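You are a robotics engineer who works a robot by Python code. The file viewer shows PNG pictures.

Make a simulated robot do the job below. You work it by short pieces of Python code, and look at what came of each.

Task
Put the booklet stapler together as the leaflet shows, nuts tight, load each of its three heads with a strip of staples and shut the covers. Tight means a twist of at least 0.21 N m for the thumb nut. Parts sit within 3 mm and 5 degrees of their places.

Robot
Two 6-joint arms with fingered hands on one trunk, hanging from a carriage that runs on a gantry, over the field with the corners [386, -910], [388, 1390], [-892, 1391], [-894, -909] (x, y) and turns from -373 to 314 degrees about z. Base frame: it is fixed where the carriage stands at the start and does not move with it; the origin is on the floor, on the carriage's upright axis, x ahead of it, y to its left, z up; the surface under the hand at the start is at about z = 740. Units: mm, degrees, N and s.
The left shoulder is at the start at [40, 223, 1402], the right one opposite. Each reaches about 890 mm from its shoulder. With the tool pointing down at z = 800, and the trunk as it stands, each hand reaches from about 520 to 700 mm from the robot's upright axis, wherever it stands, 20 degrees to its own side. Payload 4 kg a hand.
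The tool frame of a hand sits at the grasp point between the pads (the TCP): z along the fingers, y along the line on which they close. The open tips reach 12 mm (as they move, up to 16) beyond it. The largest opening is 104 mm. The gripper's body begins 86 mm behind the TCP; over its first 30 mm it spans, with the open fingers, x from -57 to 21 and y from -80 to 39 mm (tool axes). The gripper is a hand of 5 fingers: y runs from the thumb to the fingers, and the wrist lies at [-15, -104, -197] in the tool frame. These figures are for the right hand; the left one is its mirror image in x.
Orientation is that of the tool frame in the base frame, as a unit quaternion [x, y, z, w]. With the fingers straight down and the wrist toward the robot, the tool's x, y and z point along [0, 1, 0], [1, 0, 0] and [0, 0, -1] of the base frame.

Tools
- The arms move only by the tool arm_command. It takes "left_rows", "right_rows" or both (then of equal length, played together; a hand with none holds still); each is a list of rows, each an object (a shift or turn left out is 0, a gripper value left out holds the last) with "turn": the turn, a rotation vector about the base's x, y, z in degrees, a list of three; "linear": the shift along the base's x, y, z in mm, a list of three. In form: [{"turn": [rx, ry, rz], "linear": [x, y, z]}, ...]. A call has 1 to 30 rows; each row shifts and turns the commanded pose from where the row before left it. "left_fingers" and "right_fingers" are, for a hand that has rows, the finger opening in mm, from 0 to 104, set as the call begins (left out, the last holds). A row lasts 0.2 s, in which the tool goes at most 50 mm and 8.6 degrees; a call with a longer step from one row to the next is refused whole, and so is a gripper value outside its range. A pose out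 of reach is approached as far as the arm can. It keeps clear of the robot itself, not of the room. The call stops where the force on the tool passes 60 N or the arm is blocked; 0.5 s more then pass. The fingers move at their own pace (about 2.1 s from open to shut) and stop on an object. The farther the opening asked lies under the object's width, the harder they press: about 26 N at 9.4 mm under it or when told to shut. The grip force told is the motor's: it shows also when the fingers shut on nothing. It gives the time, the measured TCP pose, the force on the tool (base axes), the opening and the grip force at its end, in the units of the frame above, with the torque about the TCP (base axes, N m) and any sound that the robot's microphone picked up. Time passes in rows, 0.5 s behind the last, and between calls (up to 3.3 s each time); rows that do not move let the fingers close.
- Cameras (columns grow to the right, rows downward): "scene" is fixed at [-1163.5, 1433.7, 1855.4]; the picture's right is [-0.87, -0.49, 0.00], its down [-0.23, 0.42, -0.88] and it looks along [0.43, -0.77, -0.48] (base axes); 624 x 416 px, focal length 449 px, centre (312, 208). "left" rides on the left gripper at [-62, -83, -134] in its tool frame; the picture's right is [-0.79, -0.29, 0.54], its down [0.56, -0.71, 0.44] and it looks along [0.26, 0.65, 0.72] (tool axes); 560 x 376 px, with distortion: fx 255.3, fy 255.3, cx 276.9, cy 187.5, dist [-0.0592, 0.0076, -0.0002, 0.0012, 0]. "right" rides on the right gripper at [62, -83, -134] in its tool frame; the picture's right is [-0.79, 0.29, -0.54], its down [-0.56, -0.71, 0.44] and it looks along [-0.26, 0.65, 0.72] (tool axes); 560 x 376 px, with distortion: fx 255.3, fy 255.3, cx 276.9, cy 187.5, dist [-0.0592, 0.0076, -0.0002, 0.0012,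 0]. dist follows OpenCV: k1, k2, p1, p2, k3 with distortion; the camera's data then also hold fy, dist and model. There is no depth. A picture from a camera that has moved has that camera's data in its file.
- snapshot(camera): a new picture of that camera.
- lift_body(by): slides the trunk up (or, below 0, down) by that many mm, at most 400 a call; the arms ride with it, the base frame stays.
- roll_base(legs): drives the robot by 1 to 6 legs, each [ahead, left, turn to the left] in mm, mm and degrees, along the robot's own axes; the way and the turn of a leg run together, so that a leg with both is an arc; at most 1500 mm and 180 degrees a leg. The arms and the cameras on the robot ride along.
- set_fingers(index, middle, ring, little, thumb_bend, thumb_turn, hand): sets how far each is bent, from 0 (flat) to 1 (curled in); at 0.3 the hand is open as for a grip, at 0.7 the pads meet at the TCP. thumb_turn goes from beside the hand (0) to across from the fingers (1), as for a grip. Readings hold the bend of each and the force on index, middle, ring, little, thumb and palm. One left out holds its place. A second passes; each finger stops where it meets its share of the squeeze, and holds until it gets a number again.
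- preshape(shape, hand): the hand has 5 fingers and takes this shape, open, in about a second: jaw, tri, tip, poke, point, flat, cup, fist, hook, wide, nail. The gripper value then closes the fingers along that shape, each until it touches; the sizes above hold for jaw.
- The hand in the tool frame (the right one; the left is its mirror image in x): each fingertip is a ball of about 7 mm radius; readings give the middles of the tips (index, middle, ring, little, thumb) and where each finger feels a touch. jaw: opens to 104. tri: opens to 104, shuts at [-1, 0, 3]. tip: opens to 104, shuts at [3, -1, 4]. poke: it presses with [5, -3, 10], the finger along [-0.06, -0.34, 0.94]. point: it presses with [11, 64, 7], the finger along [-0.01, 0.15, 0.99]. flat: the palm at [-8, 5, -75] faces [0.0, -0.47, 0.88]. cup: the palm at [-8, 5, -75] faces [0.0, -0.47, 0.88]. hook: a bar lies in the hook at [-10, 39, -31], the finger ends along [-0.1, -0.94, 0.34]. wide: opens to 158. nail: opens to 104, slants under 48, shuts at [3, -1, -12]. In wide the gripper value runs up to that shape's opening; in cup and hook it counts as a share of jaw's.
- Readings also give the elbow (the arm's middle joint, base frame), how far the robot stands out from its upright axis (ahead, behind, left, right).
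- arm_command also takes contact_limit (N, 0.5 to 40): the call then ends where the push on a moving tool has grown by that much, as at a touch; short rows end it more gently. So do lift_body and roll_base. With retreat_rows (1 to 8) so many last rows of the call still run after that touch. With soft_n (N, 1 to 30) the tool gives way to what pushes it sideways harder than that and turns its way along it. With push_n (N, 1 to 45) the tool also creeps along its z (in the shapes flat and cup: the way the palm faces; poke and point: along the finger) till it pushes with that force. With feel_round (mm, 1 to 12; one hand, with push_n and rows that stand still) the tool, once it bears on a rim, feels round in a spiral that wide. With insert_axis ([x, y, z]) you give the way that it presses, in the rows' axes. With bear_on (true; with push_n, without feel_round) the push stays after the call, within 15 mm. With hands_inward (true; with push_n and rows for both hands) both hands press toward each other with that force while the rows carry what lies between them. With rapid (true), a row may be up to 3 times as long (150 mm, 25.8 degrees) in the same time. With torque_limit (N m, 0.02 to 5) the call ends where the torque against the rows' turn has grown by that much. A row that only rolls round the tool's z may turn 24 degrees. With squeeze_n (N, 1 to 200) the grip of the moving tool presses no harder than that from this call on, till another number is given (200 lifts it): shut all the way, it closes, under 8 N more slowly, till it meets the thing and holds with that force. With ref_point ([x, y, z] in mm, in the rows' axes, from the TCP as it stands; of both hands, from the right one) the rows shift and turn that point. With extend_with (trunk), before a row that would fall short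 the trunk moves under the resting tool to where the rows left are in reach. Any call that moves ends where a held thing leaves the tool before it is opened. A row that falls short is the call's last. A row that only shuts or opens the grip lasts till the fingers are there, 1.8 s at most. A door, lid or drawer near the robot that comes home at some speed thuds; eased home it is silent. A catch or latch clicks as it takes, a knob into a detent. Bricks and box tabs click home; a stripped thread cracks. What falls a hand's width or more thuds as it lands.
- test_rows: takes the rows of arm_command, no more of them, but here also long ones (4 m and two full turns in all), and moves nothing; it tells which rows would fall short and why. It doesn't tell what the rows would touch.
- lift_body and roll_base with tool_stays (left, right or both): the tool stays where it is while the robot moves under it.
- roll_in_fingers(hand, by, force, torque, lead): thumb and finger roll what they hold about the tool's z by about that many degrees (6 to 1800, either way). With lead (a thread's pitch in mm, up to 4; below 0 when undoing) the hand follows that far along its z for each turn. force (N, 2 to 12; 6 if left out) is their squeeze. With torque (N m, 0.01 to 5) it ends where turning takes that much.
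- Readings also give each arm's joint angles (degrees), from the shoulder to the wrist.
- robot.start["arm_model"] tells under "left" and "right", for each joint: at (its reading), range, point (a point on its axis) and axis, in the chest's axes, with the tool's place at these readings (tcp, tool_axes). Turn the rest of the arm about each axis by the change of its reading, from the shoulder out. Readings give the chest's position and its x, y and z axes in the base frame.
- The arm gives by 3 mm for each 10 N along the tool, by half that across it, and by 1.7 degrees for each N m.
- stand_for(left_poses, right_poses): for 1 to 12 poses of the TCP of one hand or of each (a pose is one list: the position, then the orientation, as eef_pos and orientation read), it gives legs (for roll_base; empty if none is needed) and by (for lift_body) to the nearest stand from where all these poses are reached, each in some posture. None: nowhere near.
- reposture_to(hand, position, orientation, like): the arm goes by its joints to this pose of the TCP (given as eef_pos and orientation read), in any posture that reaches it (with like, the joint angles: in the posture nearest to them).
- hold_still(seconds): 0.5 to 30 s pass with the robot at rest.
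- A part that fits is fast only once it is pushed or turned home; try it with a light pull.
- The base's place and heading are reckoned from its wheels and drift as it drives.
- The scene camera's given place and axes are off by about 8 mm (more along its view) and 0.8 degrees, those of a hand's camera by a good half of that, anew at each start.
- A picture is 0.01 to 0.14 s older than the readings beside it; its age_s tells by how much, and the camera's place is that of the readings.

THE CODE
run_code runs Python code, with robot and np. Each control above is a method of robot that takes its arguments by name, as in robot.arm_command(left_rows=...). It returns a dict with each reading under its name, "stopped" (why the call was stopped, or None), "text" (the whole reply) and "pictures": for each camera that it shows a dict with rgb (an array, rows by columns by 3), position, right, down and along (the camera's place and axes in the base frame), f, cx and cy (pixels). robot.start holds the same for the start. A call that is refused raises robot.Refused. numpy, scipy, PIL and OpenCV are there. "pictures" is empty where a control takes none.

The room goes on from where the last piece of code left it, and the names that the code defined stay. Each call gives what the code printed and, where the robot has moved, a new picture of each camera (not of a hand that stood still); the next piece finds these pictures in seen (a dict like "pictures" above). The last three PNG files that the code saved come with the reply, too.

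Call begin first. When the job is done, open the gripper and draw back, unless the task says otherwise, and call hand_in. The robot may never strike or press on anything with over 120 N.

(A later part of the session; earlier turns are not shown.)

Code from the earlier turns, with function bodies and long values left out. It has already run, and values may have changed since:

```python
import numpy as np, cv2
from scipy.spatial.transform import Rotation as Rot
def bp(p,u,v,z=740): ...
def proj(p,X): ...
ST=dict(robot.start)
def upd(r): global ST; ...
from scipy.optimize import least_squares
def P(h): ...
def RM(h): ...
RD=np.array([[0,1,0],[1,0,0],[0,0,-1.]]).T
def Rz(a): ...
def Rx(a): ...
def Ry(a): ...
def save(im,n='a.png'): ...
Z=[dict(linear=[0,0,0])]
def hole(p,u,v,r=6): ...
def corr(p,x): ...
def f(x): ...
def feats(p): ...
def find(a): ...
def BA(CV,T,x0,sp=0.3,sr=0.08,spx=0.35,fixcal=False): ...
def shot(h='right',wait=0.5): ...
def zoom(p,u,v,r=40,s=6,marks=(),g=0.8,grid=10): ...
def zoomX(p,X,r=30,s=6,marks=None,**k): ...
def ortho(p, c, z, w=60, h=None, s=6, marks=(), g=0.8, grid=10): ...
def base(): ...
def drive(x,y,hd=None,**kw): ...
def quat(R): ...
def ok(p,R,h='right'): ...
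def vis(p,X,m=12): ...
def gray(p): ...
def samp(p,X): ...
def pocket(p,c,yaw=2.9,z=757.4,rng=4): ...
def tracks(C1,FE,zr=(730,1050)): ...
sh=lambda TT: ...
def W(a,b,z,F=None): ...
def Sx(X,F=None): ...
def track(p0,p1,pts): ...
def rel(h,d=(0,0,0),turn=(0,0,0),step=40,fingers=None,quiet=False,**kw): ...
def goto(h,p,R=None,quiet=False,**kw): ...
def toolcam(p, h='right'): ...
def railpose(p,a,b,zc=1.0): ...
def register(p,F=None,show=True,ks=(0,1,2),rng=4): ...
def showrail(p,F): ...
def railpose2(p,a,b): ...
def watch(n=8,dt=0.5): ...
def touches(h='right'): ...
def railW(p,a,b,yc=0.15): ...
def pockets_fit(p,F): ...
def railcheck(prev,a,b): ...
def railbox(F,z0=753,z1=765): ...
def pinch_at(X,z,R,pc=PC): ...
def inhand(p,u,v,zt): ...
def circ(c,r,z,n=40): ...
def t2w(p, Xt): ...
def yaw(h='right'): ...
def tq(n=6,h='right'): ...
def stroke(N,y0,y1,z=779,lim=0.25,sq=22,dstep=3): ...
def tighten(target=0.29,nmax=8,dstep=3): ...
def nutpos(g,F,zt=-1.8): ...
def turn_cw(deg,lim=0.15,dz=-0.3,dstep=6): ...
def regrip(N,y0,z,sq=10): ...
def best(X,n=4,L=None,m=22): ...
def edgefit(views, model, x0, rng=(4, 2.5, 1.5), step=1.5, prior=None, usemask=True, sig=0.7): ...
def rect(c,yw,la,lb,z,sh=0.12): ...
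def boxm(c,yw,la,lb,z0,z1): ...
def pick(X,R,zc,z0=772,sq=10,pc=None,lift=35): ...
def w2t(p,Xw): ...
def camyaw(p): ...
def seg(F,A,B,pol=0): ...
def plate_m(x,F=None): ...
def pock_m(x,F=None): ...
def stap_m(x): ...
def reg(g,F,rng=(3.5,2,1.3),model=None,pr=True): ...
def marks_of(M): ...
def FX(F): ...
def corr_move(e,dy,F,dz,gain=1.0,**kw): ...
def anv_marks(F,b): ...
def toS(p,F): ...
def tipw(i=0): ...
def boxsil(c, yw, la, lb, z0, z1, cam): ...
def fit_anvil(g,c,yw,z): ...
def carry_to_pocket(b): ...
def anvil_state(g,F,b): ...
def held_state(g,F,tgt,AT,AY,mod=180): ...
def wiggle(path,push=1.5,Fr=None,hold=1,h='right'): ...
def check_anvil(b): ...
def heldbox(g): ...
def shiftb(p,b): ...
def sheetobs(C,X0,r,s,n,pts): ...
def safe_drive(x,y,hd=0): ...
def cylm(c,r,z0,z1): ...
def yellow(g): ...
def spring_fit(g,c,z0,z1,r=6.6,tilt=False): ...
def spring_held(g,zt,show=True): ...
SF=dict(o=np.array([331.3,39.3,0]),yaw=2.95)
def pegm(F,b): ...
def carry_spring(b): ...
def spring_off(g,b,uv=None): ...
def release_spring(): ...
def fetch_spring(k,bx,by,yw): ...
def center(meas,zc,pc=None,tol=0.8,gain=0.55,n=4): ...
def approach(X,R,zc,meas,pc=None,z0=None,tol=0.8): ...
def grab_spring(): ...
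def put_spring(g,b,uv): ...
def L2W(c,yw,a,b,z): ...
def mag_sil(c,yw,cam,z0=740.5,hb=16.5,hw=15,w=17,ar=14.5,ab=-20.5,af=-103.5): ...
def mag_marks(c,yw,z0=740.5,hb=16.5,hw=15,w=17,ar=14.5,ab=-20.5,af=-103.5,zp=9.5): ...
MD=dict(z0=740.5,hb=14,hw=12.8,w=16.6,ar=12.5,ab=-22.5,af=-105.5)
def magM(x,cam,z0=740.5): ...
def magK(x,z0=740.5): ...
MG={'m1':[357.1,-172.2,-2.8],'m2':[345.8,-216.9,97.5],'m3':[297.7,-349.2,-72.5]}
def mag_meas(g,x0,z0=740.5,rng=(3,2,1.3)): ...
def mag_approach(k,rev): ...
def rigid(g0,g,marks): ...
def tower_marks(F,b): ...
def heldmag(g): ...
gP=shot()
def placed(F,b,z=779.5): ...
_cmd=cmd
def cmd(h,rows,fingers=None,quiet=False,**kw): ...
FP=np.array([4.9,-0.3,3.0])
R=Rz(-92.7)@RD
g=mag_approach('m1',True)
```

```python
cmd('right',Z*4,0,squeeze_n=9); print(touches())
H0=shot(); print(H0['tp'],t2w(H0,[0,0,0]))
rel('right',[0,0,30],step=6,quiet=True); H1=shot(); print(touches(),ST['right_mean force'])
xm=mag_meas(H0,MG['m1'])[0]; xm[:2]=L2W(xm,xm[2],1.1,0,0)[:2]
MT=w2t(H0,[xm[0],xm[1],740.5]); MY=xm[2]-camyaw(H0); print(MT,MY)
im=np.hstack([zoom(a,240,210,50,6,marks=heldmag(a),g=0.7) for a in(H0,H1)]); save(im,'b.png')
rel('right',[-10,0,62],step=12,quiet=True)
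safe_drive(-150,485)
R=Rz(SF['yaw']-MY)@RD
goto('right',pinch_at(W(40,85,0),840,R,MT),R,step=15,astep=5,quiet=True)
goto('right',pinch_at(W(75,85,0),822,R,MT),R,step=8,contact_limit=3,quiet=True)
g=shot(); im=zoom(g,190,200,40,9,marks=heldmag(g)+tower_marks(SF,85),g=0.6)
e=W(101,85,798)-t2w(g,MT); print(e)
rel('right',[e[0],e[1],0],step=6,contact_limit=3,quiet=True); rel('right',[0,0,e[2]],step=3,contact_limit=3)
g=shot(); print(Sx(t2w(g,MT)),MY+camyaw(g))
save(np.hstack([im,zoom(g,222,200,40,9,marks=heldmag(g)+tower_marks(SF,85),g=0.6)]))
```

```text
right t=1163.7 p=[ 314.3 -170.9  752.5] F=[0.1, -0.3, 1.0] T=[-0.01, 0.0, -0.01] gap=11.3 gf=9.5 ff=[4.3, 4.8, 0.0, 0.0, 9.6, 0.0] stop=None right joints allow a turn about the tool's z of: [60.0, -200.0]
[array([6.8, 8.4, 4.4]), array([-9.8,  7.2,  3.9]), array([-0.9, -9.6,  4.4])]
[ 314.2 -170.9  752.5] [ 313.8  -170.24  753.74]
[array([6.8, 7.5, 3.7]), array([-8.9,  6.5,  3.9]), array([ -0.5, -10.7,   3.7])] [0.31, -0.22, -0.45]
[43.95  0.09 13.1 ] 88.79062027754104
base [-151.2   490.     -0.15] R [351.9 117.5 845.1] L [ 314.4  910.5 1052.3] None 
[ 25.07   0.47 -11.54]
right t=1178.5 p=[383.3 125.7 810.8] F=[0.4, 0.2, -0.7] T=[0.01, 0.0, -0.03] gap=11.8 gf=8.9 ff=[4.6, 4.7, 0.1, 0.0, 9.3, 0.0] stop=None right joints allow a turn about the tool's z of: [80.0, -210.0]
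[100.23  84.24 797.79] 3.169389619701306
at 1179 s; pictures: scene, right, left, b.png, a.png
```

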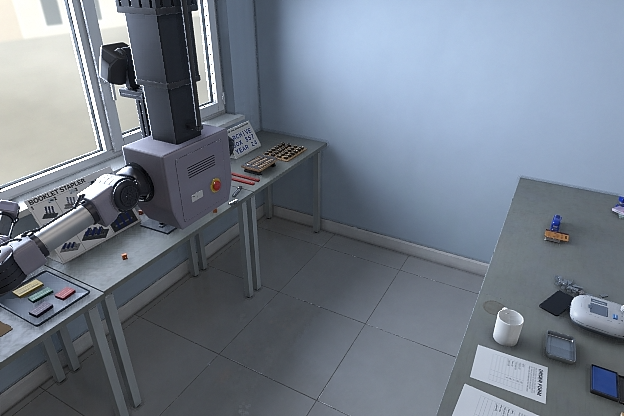

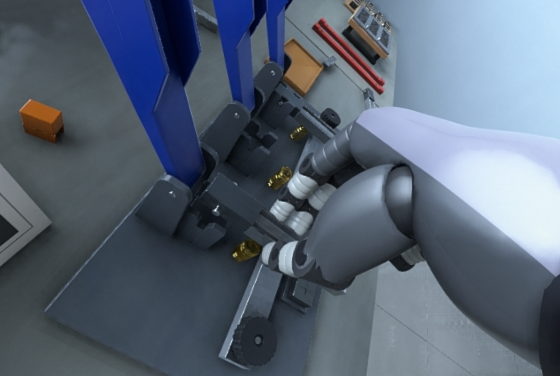

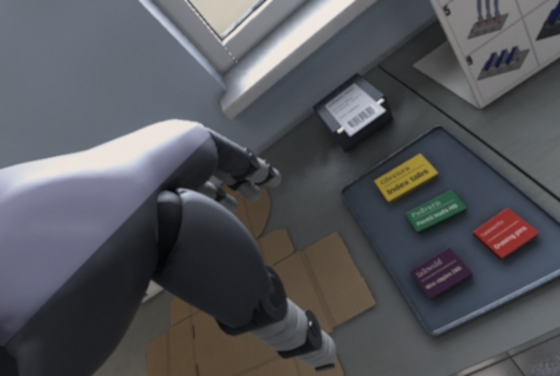

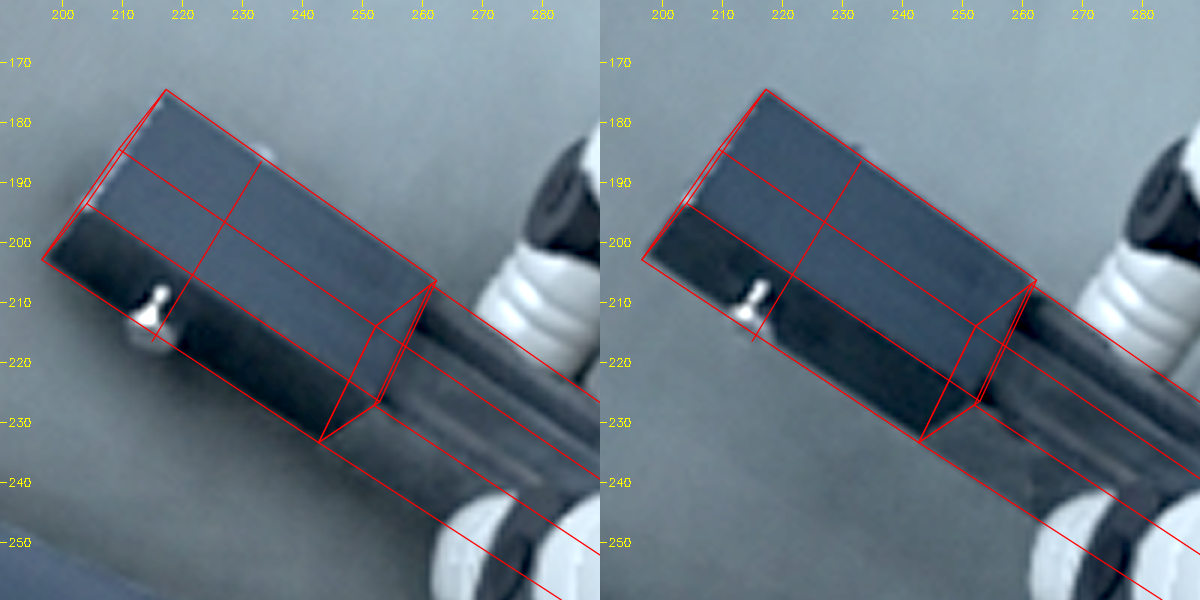

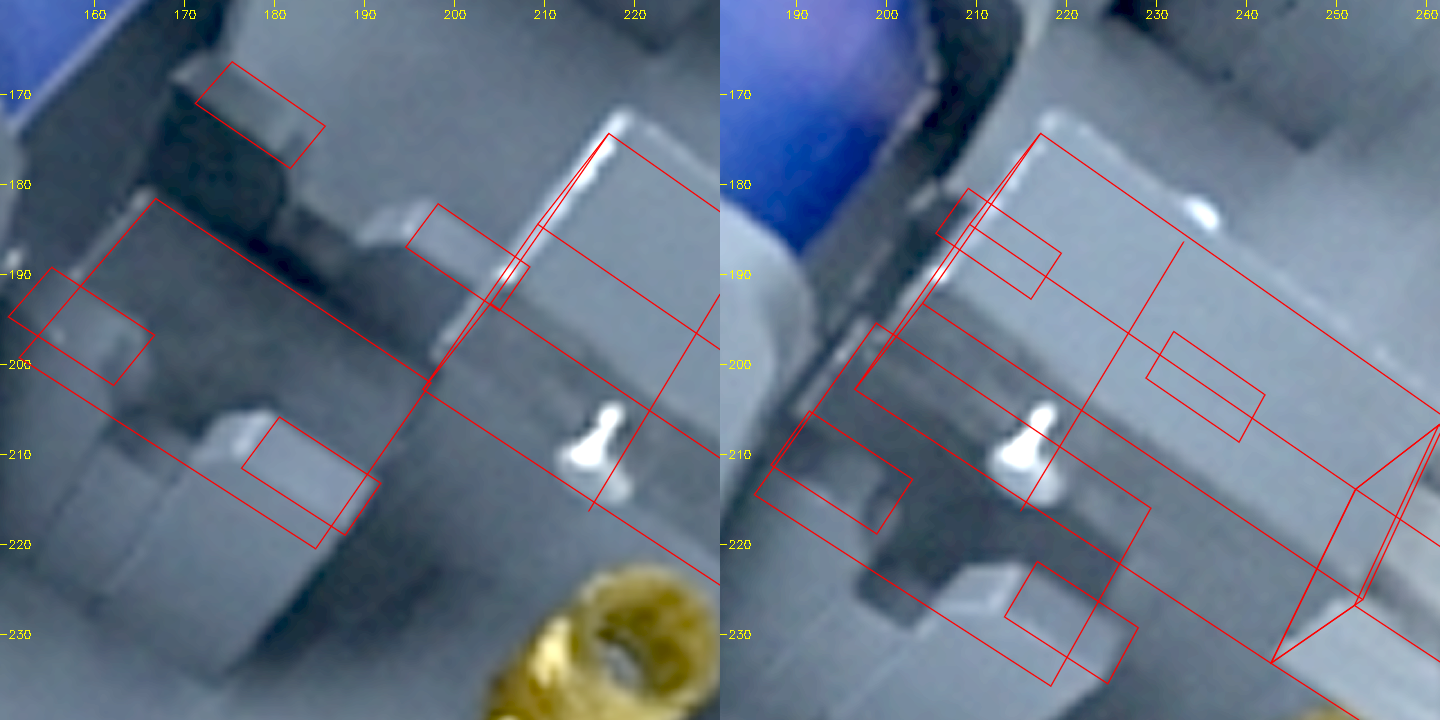

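```python
def refit_held(g):
    global MT,MY
    c=t2w(g,MT); x0=[c[0],c[1],MY+camyaw(g)]
    def m(x):
        M=magM(x,g['position'],c[2]); t=rect(L2W(x,x[2],(MD['ar']+MD['ab'])/2,0,0),x[2],MD['ar']-MD['ab'],MD['w'],c[2]+14)
        return [M[1],M[2],M[3],M[5],t[1],t[3]]
    o=edgefit([g],m,x0,rng=(3.5,2,1.3),prior=[3,3,6],step=1); x=o[0]
    d=Rz(-x0[2])@np.array([x[0]-c[0],x[1]-c[1],0]); d[0]=0; cn=c+Rz(x0[2])@d
    print('refit',d,round(x[2]-x0[2],2),o[1:]); MT=w2t(g,cn); MY=x[2]-camyaw(g)
refit_held(g)
X0=W(87.3,85+14,794.3); off=bp(g,*(proj(g,X0)+[-1.5,0]),794.3)-X0; print(off)
Fl=dict(o=SF['o']+off,yaw=SF['yaw']); print(Sx(t2w(g,MT),Fl),MY+camyaw(g))
save(zoom(g,235,205,50,9,marks=heldmag(g)+tower_marks(Fl,85),g=0.6))
```

```text
refit [ 0.   -1.55  0.  ] -3.64 (0.15, 55)
[0.82 0.61 0.  ]
[ 99.39  82.13 797.79] -0.47401410430050817
at 1179 s; pictures: a.png
```

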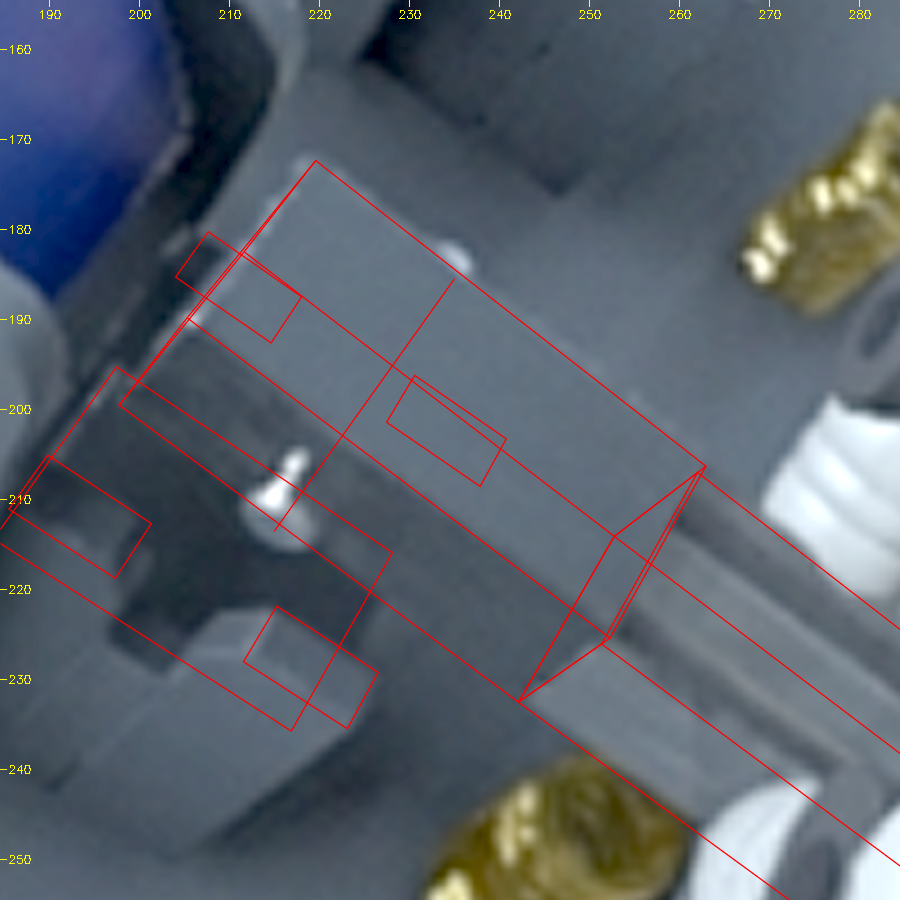

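```python
print(P('right'),yaw(),MT,MY,Fl)
```

```text
[383.4 125.6 810.9] -85.64324493233995 [43.92  1.64 13.12] 85.14721655353922 {'o': array([332.12,  39.91,   0.  ]), 'yaw': 2.95}
at 1179 s; pictures: none, as the robot has not moved
```

```python
def pinstate(g,F):
    c=t2w(g,MT); s=Sx(c,F); yw=MY+camyaw(g); return s,yw
def corr_pin(g,F,b,gain=0.75,ygain=0.8):
    s,yw=pinstate(g,F); d=Rz(F['yaw'])@np.array([101-s[0],b-s[1],0]); dy=(F['yaw']-yw+180)%360-180
    print('pin',s,yw,'->',d,dy)
    cmd('right',[dict(linear=(gain*d/2).tolist(),turn=[0,0,ygain*dy/2])]*2+Z,ref_point=(RM('right')@MT).tolist(),quiet=True)
corr_pin(g,Fl,85)
g=shot(); refit_held(g); print(pinstate(g,Fl))
save(zoom(g,222,200,40,9,marks=heldmag(g)+tower_marks(Fl,85)))
save(zoom(g,222,200,40,9))
save(zoom(g,280,220,110,4,marks=heldmag(g)+tower_marks(Fl,85)))
```

```text
pin [ 99.39  82.13 797.79] -0.47401410430050817 -> [1.46 2.95 0.  ] 3.424014104300511
refit [ 0.   -0.53  0.  ] -1.63 (0.14, 44)
(array([101.15,  85.07, 798.26]), np.float64(0.08497987350008884))
at 1180 s; pictures: scene, a.png
```

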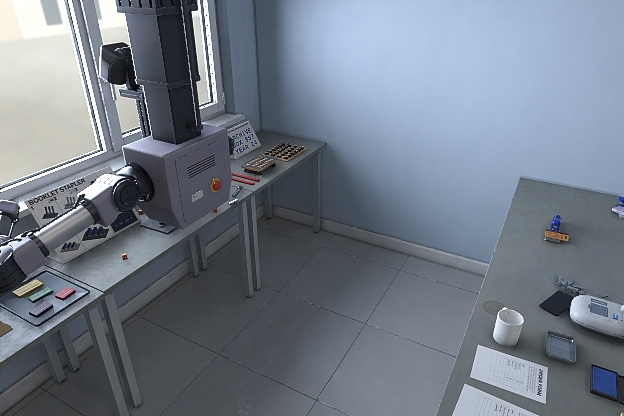

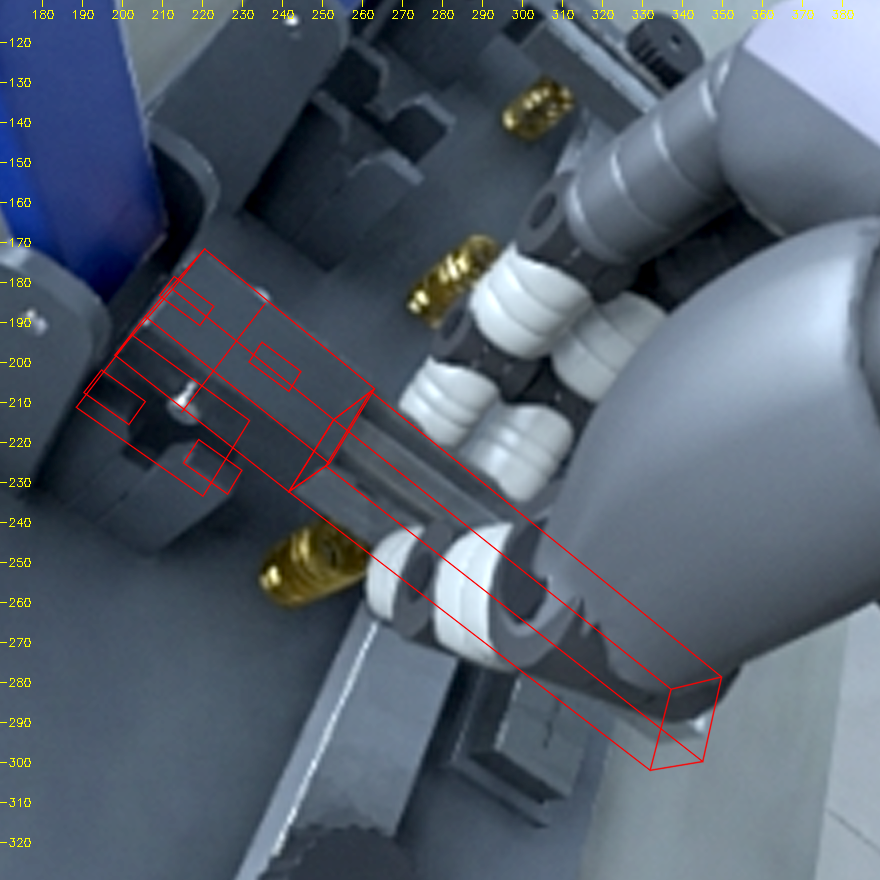

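```python
print(MD, yaw(), touches())
save(zoom(g,240,205,50,9,marks=heldmag(g)+tower_marks(Fl,85)),'a.png')
save(zoom(g,240,205,50,9,g=0.6),'b.png')
save(zoom(g,320,275,40,9,g=0.7),'c.png')
```

```text
{'z0': 740.5, 'hb': 14, 'hw': 12.8, 'w': 16.6, 'ar': 13.2, 'ab': -22, 'af': -105} -83.34782621927066 [array([7.1, 7.3, 3.8]), array([-10. ,   6.8,   4.5]), array([  0.1, -10.8,   3.4])]
at 1180 s; pictures: a.png, b.png, c.png
```

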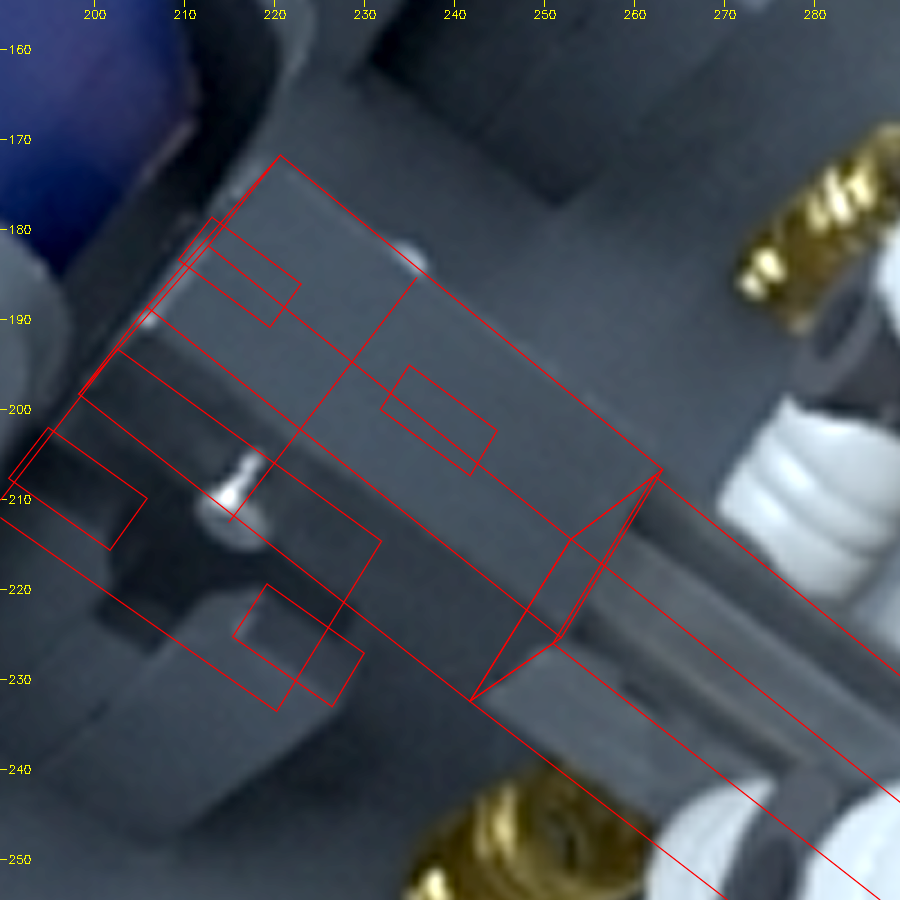

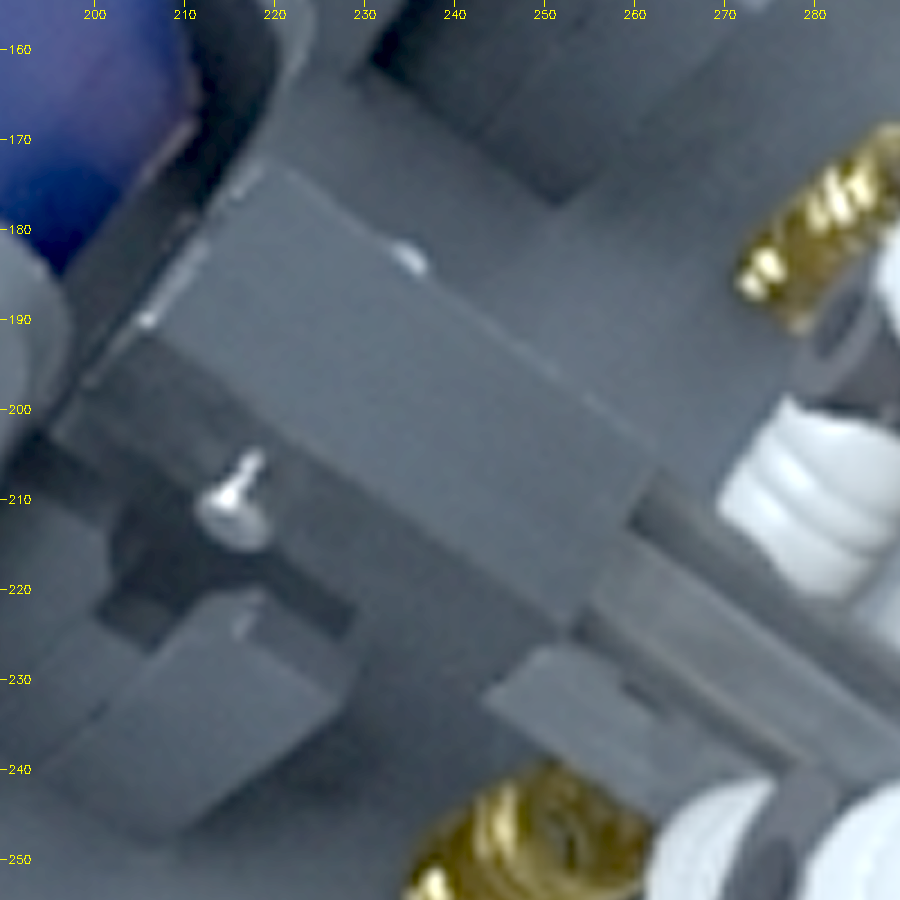

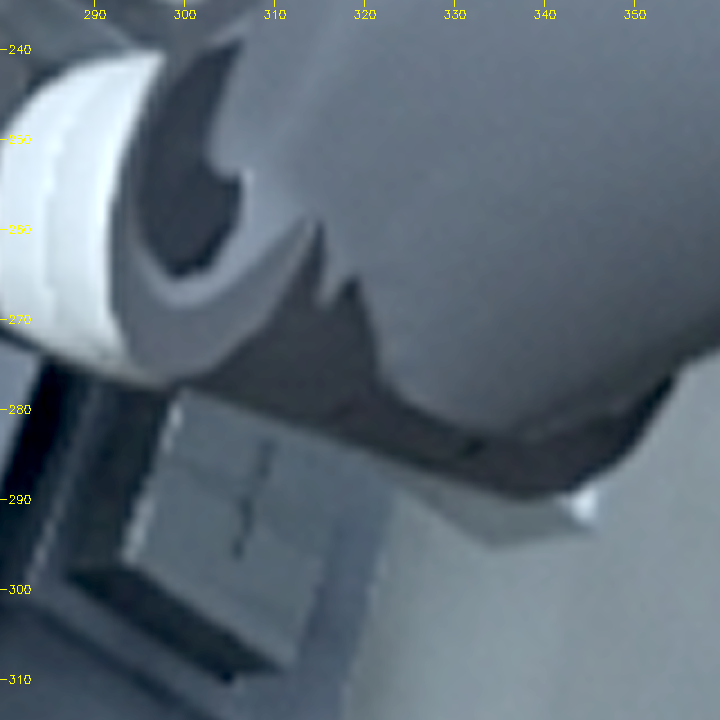

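```python
def fit6(g,L,U,x0,prior=(50,50,3,3,3,50)):
    L=np.array(L,float);U=np.array(U,float)
    def X(x): return x[:3]+(Rz(x[5])@Ry(x[4])@Rx(x[3])@L.T).T
    def f(x): return np.r_[(proj(g,X(x))-U).ravel(),(x-x0)/np.array(prior)]
    s=least_squares(f,np.array(x0,float),loss='soft_l1',f_scale=1)
    return s.x,(proj(g,X(s.x))-U)
L=[(13.2,8.3,14),(13.2,-8.3,14),(13.2,8.3,0),(-22,-8.3,14),(-22,8.3,14),(-22,8.3,0),(-105,8.3,0),(-105,8.3,12.8)]
U=[(206,190.5),(219.5,172),(195,203),(262.5,206),(252,225),(243,232),(334.5,295.5),(346,293)]
c=t2w(g,MT); x0=np.r_[c,0,0,1]
for pr in [(50,50,.1,.1,.1,50),(50,50,1,2,2,50),(50,50,5,5,5,50)]:
    x,res=fit6(g,L,U,x0,pr); print(x,Sx(x[:3],Fl),res.round(1).tolist())
print(g['position'],P('right'))
```

```text
[428.83 130.85 798.26   0.    -0.01   3.39] [101.26  85.85 798.26] [[-1.1, 0.2], [-0.8, 0.7], [2.4, -2.7], [0.2, -0.4], [0.7, 0.1], [-0.5, 0.2], [-0.5, 0.0], [1.0, 0.1]]
[428.8  130.89 798.22   0.44  -0.22   3.45] [101.24  85.89 798.22] [[-0.9, 0.2], [-0.7, 0.7], [2.4, -2.6], [0.2, -0.3], [0.8, 0.1], [-0.5, 0.3], [-0.8, 0.0], [0.7, -0.0]]
[428.78 130.95 798.14   0.97  -0.24   3.47] [101.22  85.95 798.14] [[-0.8, 0.2], [-0.8, 0.8], [2.4, -2.5], [0.2, -0.3], [0.9, 0.1], [-0.5, 0.4], [-0.9, 0.1], [0.7, -0.1]]
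[437.79 222.35 941.83] [384.5 126.4 810.8]
at 1180 s; pictures: none, as the robot has not moved
```

```python
MT=w2t(g,x[:3]); MY=3.4-camyaw(g)
r=rel('right',[0,0,-8],step=0.8,contact_limit=2)
g=shot(); print(pinstate(g,Fl))
save(zoom(g,230,205,50,9,g=0.6),'a.png')
```

```text
right t=1182.6 p=[385.8 125.6 804.2] F=[-0.7, -0.3, 0.4] T=[0.0, -0.03, 0.04] gap=11.3 gf=8.9 ff=[4.5, 4.8, 0.1, 0.1, 9.0, 0.1] stop=None right joints allow a turn about the tool's z of: [70.0, -200.0]
(array([102.18,  85.89, 791.62]), np.float64(3.3788879838780446))
at 1183 s; pictures: scene, right, a.png
```

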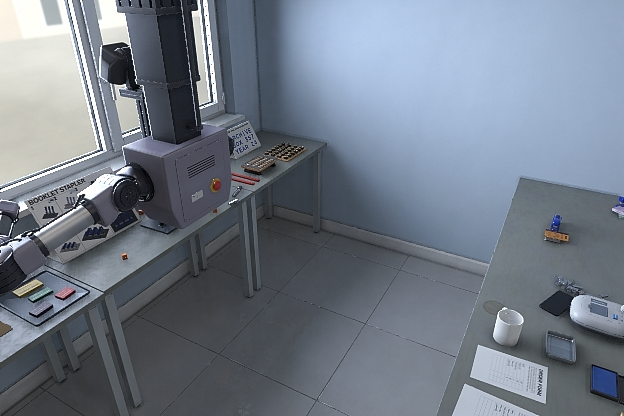

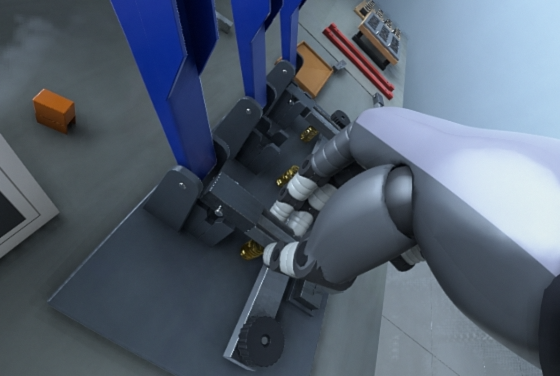

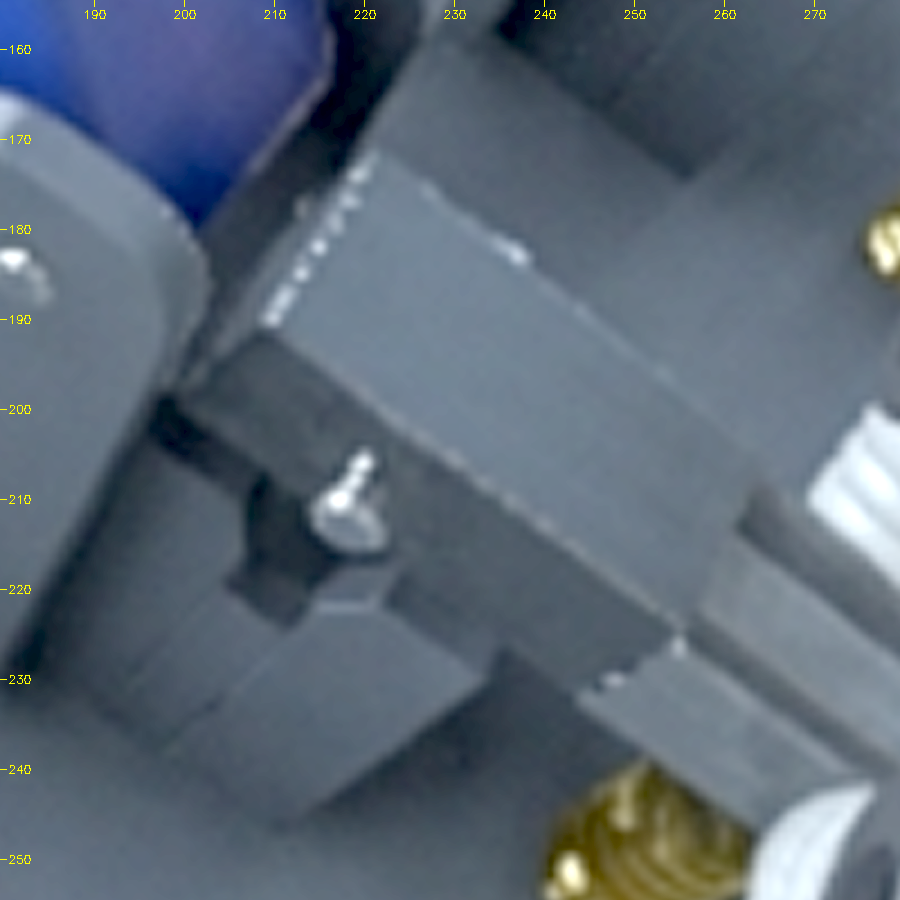

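```python
r=rel('right',[-0.5,0,-14],step=0.8,contact_limit=2)
g=shot(); print(pinstate(g,Fl))
save(zoom(g,230,205,50,9,g=0.6),'a.png')
```

```text
right t=1185.8 p=[384.5 126.6 797.2] F=[-1.1, 0.0, 1.3] T=[0.01, -0.05, 0.0] gap=11.5 gf=8.4 ff=[4.2, 4.5, 0.0, 0.1, 9.5, 0.0] stop=stopped in row 11 (right hand): the force on the tool changed by as much as was asked; the commanded pose now lies on the row's line, as far along as the tool got right joints allow a turn about the tool's z of: [70.0, -190.0] | stopped in row 11 (right hand): the force on the tool changed by as much as was asked; the commanded pose now lies on the row's line, as far along as the tool got
(array([100.05,  85.32, 784.72]), np.float64(3.3914829157088064))
at 1186 s; pictures: scene, right, a.png
```

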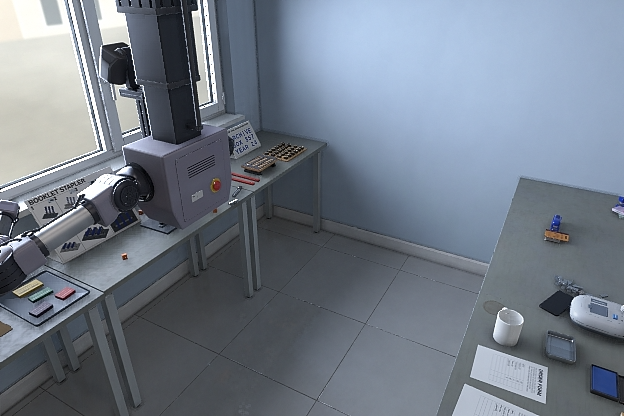

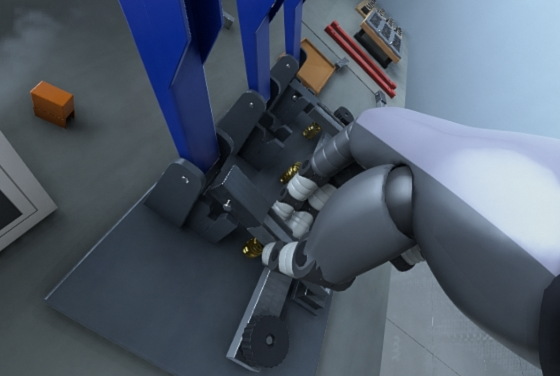

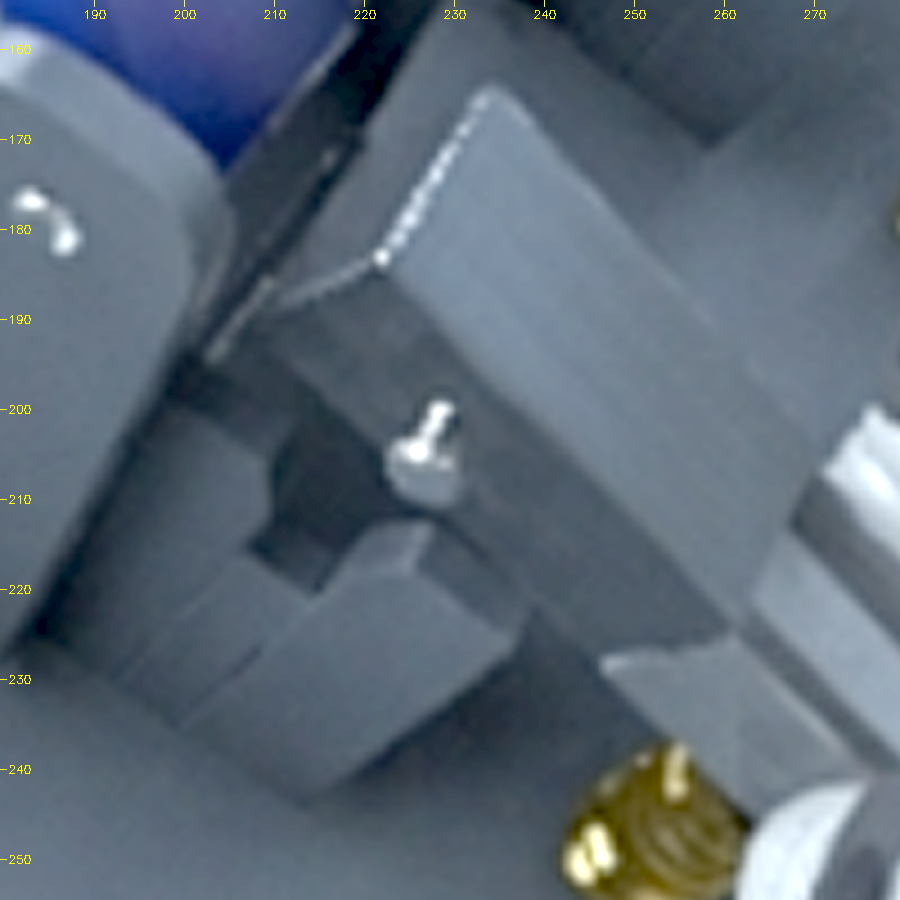

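```python
L6=[(13.2,8.3,14),(13.2,-8.3,14),(13.2,8.3,0),(-22,-8.3,14),(-22,8.3,14),(-22,8.3,0)]
U=[(222,183),(234,164.5),(209,189.5),(270.5,205),(261,223),(246.5,228)]
c=t2w(g,MT); x0=np.r_[c[:2],795,0,-12,3]
for pr in [(50,50,3,1,20,50),(50,50,10,5,20,50)]:
    x,res=fit6(g,L6,U,x0,pr); print(x,Sx(x[:3],Fl),res.round(1).tolist())
save(zoom(g,230,205,50,9,g=0.6,marks=tower_marks(Fl,85)),'a.png')
save(zoom(g,300,270,60,7,g=0.6),'b.png')
gp=g
```

```text
[427.03 127.15 793.62   0.25 -14.62   2.38] [ 99.28  82.25 793.62] [[-0.4, -0.1], [1.1, 0.5], [-0.9, 0.1], [0.3, -0.5], [0.1, 0.5], [-0.1, -0.5]]
[426.85 126.72 792.66   1.63 -14.05   1.85] [ 99.08  81.82 792.66] [[-0.2, -0.4], [0.9, 0.8], [-0.7, 0.2], [0.1, -0.4], [0.1, 0.3], [-0.0, -0.3]]
at 1186 s; pictures: a.png, b.png
```

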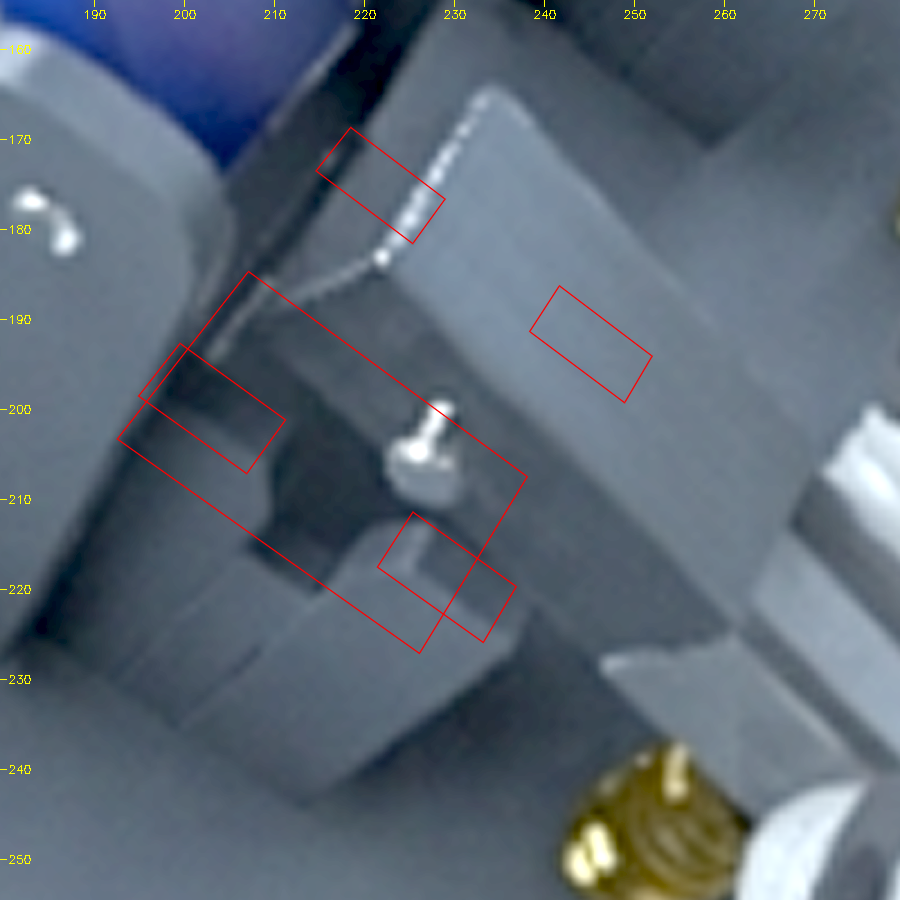

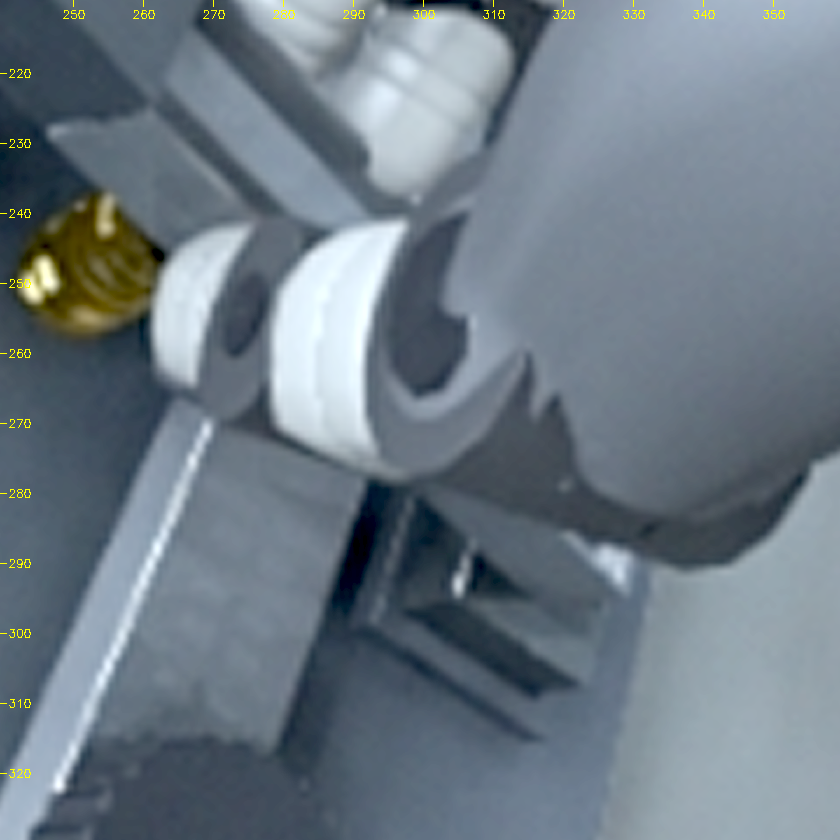

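```python
MT=w2t(g,x[:3]*0+np.array([427.03,127.15,793.62]))
rel('right',[0,0,5],step=1.5)
ax=Rz(3)@np.array([0,1,0.])
print(ok(P('right')+[3,0,11],Rot.from_rotvec(np.radians(14.5)*ax).as_matrix()@RM('right')))
cmd('right',[dict(linear=[0,0,0],turn=(ax*14.5/8).tolist())]*8+Z,ref_point=(RM('right')@MT).tolist())
g=shot(); print(Sx(t2w(g,MT),Fl))
save(zoom(g,235,200,50,9,g=0.6),'a.png')
save(zoom(g,300,270,60,7,g=0.6),'b.png')
```

```text
right t=1187.6 p=[383.9 126.3 803.4] F=[-0.2, -0.1, 0.1] T=[0.01, 0.0, -0.02] gap=11.6 gf=8.8 ff=[4.3, 4.5, 0.0, 0.0, 8.9, 0.1] stop=None right joints allow a turn about the tool's z of: [70.0, -200.0]
(True, [33.0, -2.0, 0.0, 56.0, -39.0, -97.0, 77.0], np.float64(0.0))
right t=1189.6 p=[387.5 126.8 815.7] F=[-0.6, 0.1, -0.4] T=[-0.03, 0.03, 0.0] gap=13.0 gf=8.8 ff=[4.7, 4.7, 0.0, 0.1, 9.3, 0.0] stop=None right joints allow a turn about the tool's z of: [30.0, -160.0]
[ 99.22  82.01 798.43]
at 1190 s; pictures: scene, right, a.png, b.png
```

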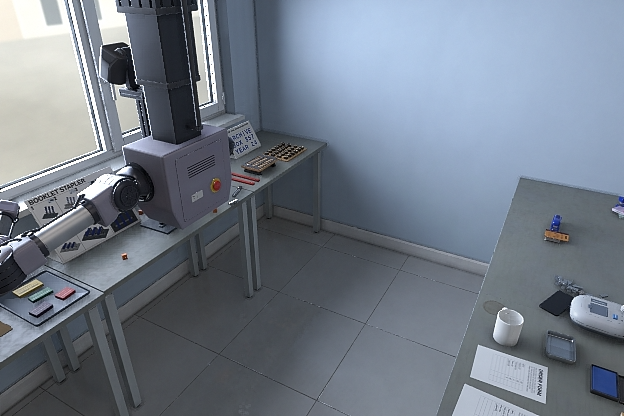

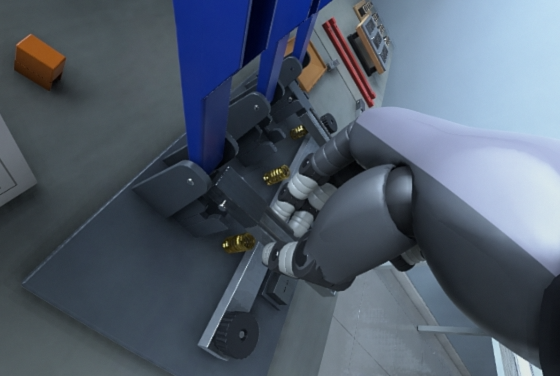

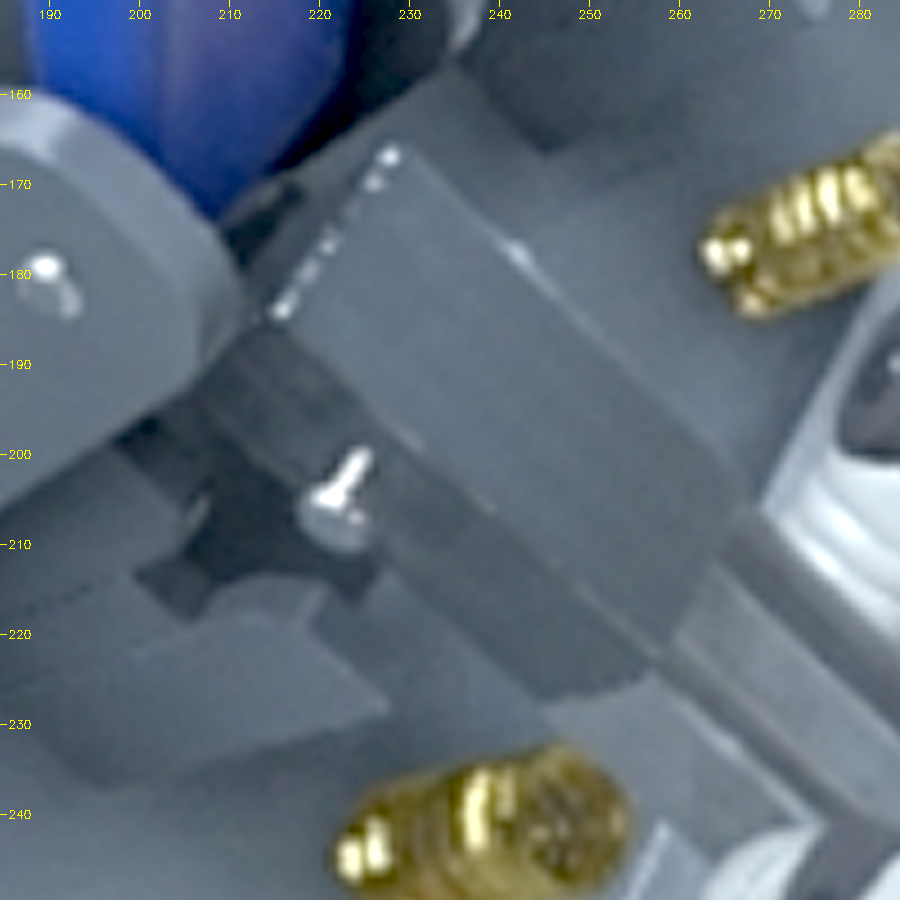

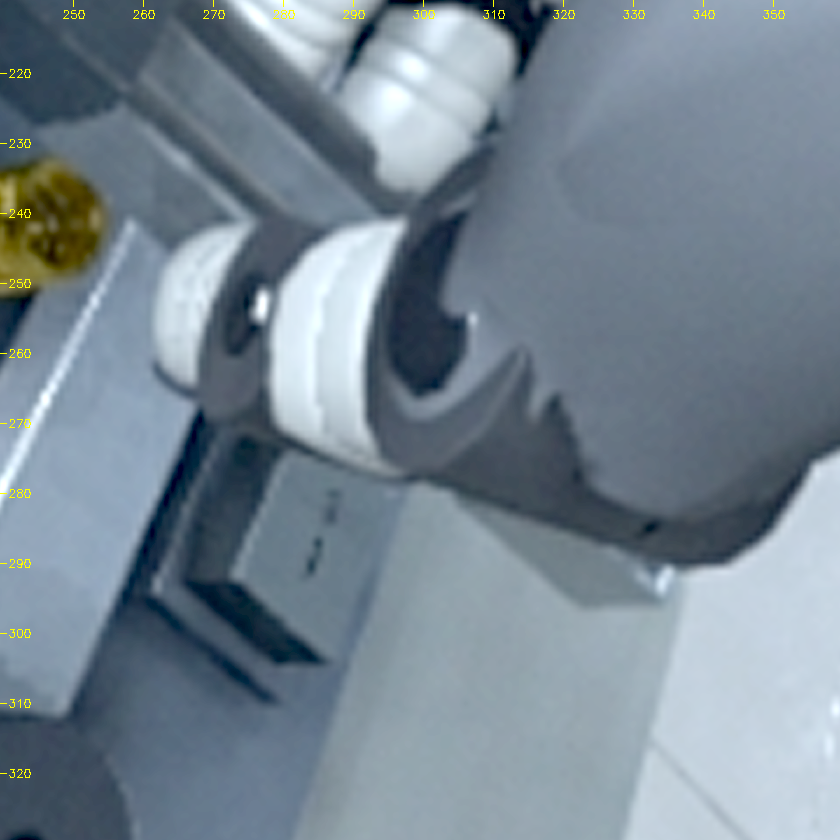

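```python
def zc(p,u,v,r=25,s=16,marks=(),lo=2,hi=93):
    q=dict(p); G=p['rgb'].astype(float); sub=G[max(0,int(v)-r):int(v)+r,max(0,int(u)-r):int(u)+r]
    a,b=np.percentile(sub,lo),np.percentile(sub,hi); q['rgb']=np.clip((G-a)/(b-a)*255,0,255).astype(np.uint8)
    return zoom(q,u,v,r,s,marks,g=0.9,grid=5 if s>=10 else 10)
save(zc(g,222,210,30,15),'a.png'); save(zc(gp,226,210,30,15),'b.png')
L8=[(13.2,8.3,14),(13.2,-8.3,14),(-22,-8.3,14),(-22,8.3,14),(-22,8.3,0),(-105,8.3,0),(-105,8.3,12.8)]
U=[(216,184.5),(229,165.5),(267,205),(257.5,222.5),(245,228),(323,296),(335.5,295.5)]
c=t2w(g,MT); x0=np.r_[c,0,0,3]
for pr in [(50,50,.3,1,20,50),(50,50,10,5,20,50)]:
    x,res=fit6(g,L8,U,x0,pr); print(x,Sx(x[:3],Fl),res.round(1).tolist())
save(zc(g,222,210,30,15,marks=tower_marks(Fl,85)),'c.png')
```

```text
[428.35 129.69 798.37   0.01   3.86   3.56] [100.73  84.71 798.37] [[-0.9, -0.6], [0.0, -0.0], [1.5, -1.0], [0.9, 1.2], [-0.3, 0.6], [-1.0, 0.0], [0.5, -0.1]]
[426.29 126.13 793.74   0.1    5.84   2.1 ] [ 98.49  81.27 793.74] [[-0.6, -0.5], [0.2, 1.3], [0.8, -0.8], [0.1, 0.3], [-0.2, 0.1], [-0.7, 0.2], [0.4, -0.3]]
at 1190 s; pictures: a.png, b.png, c.png
```

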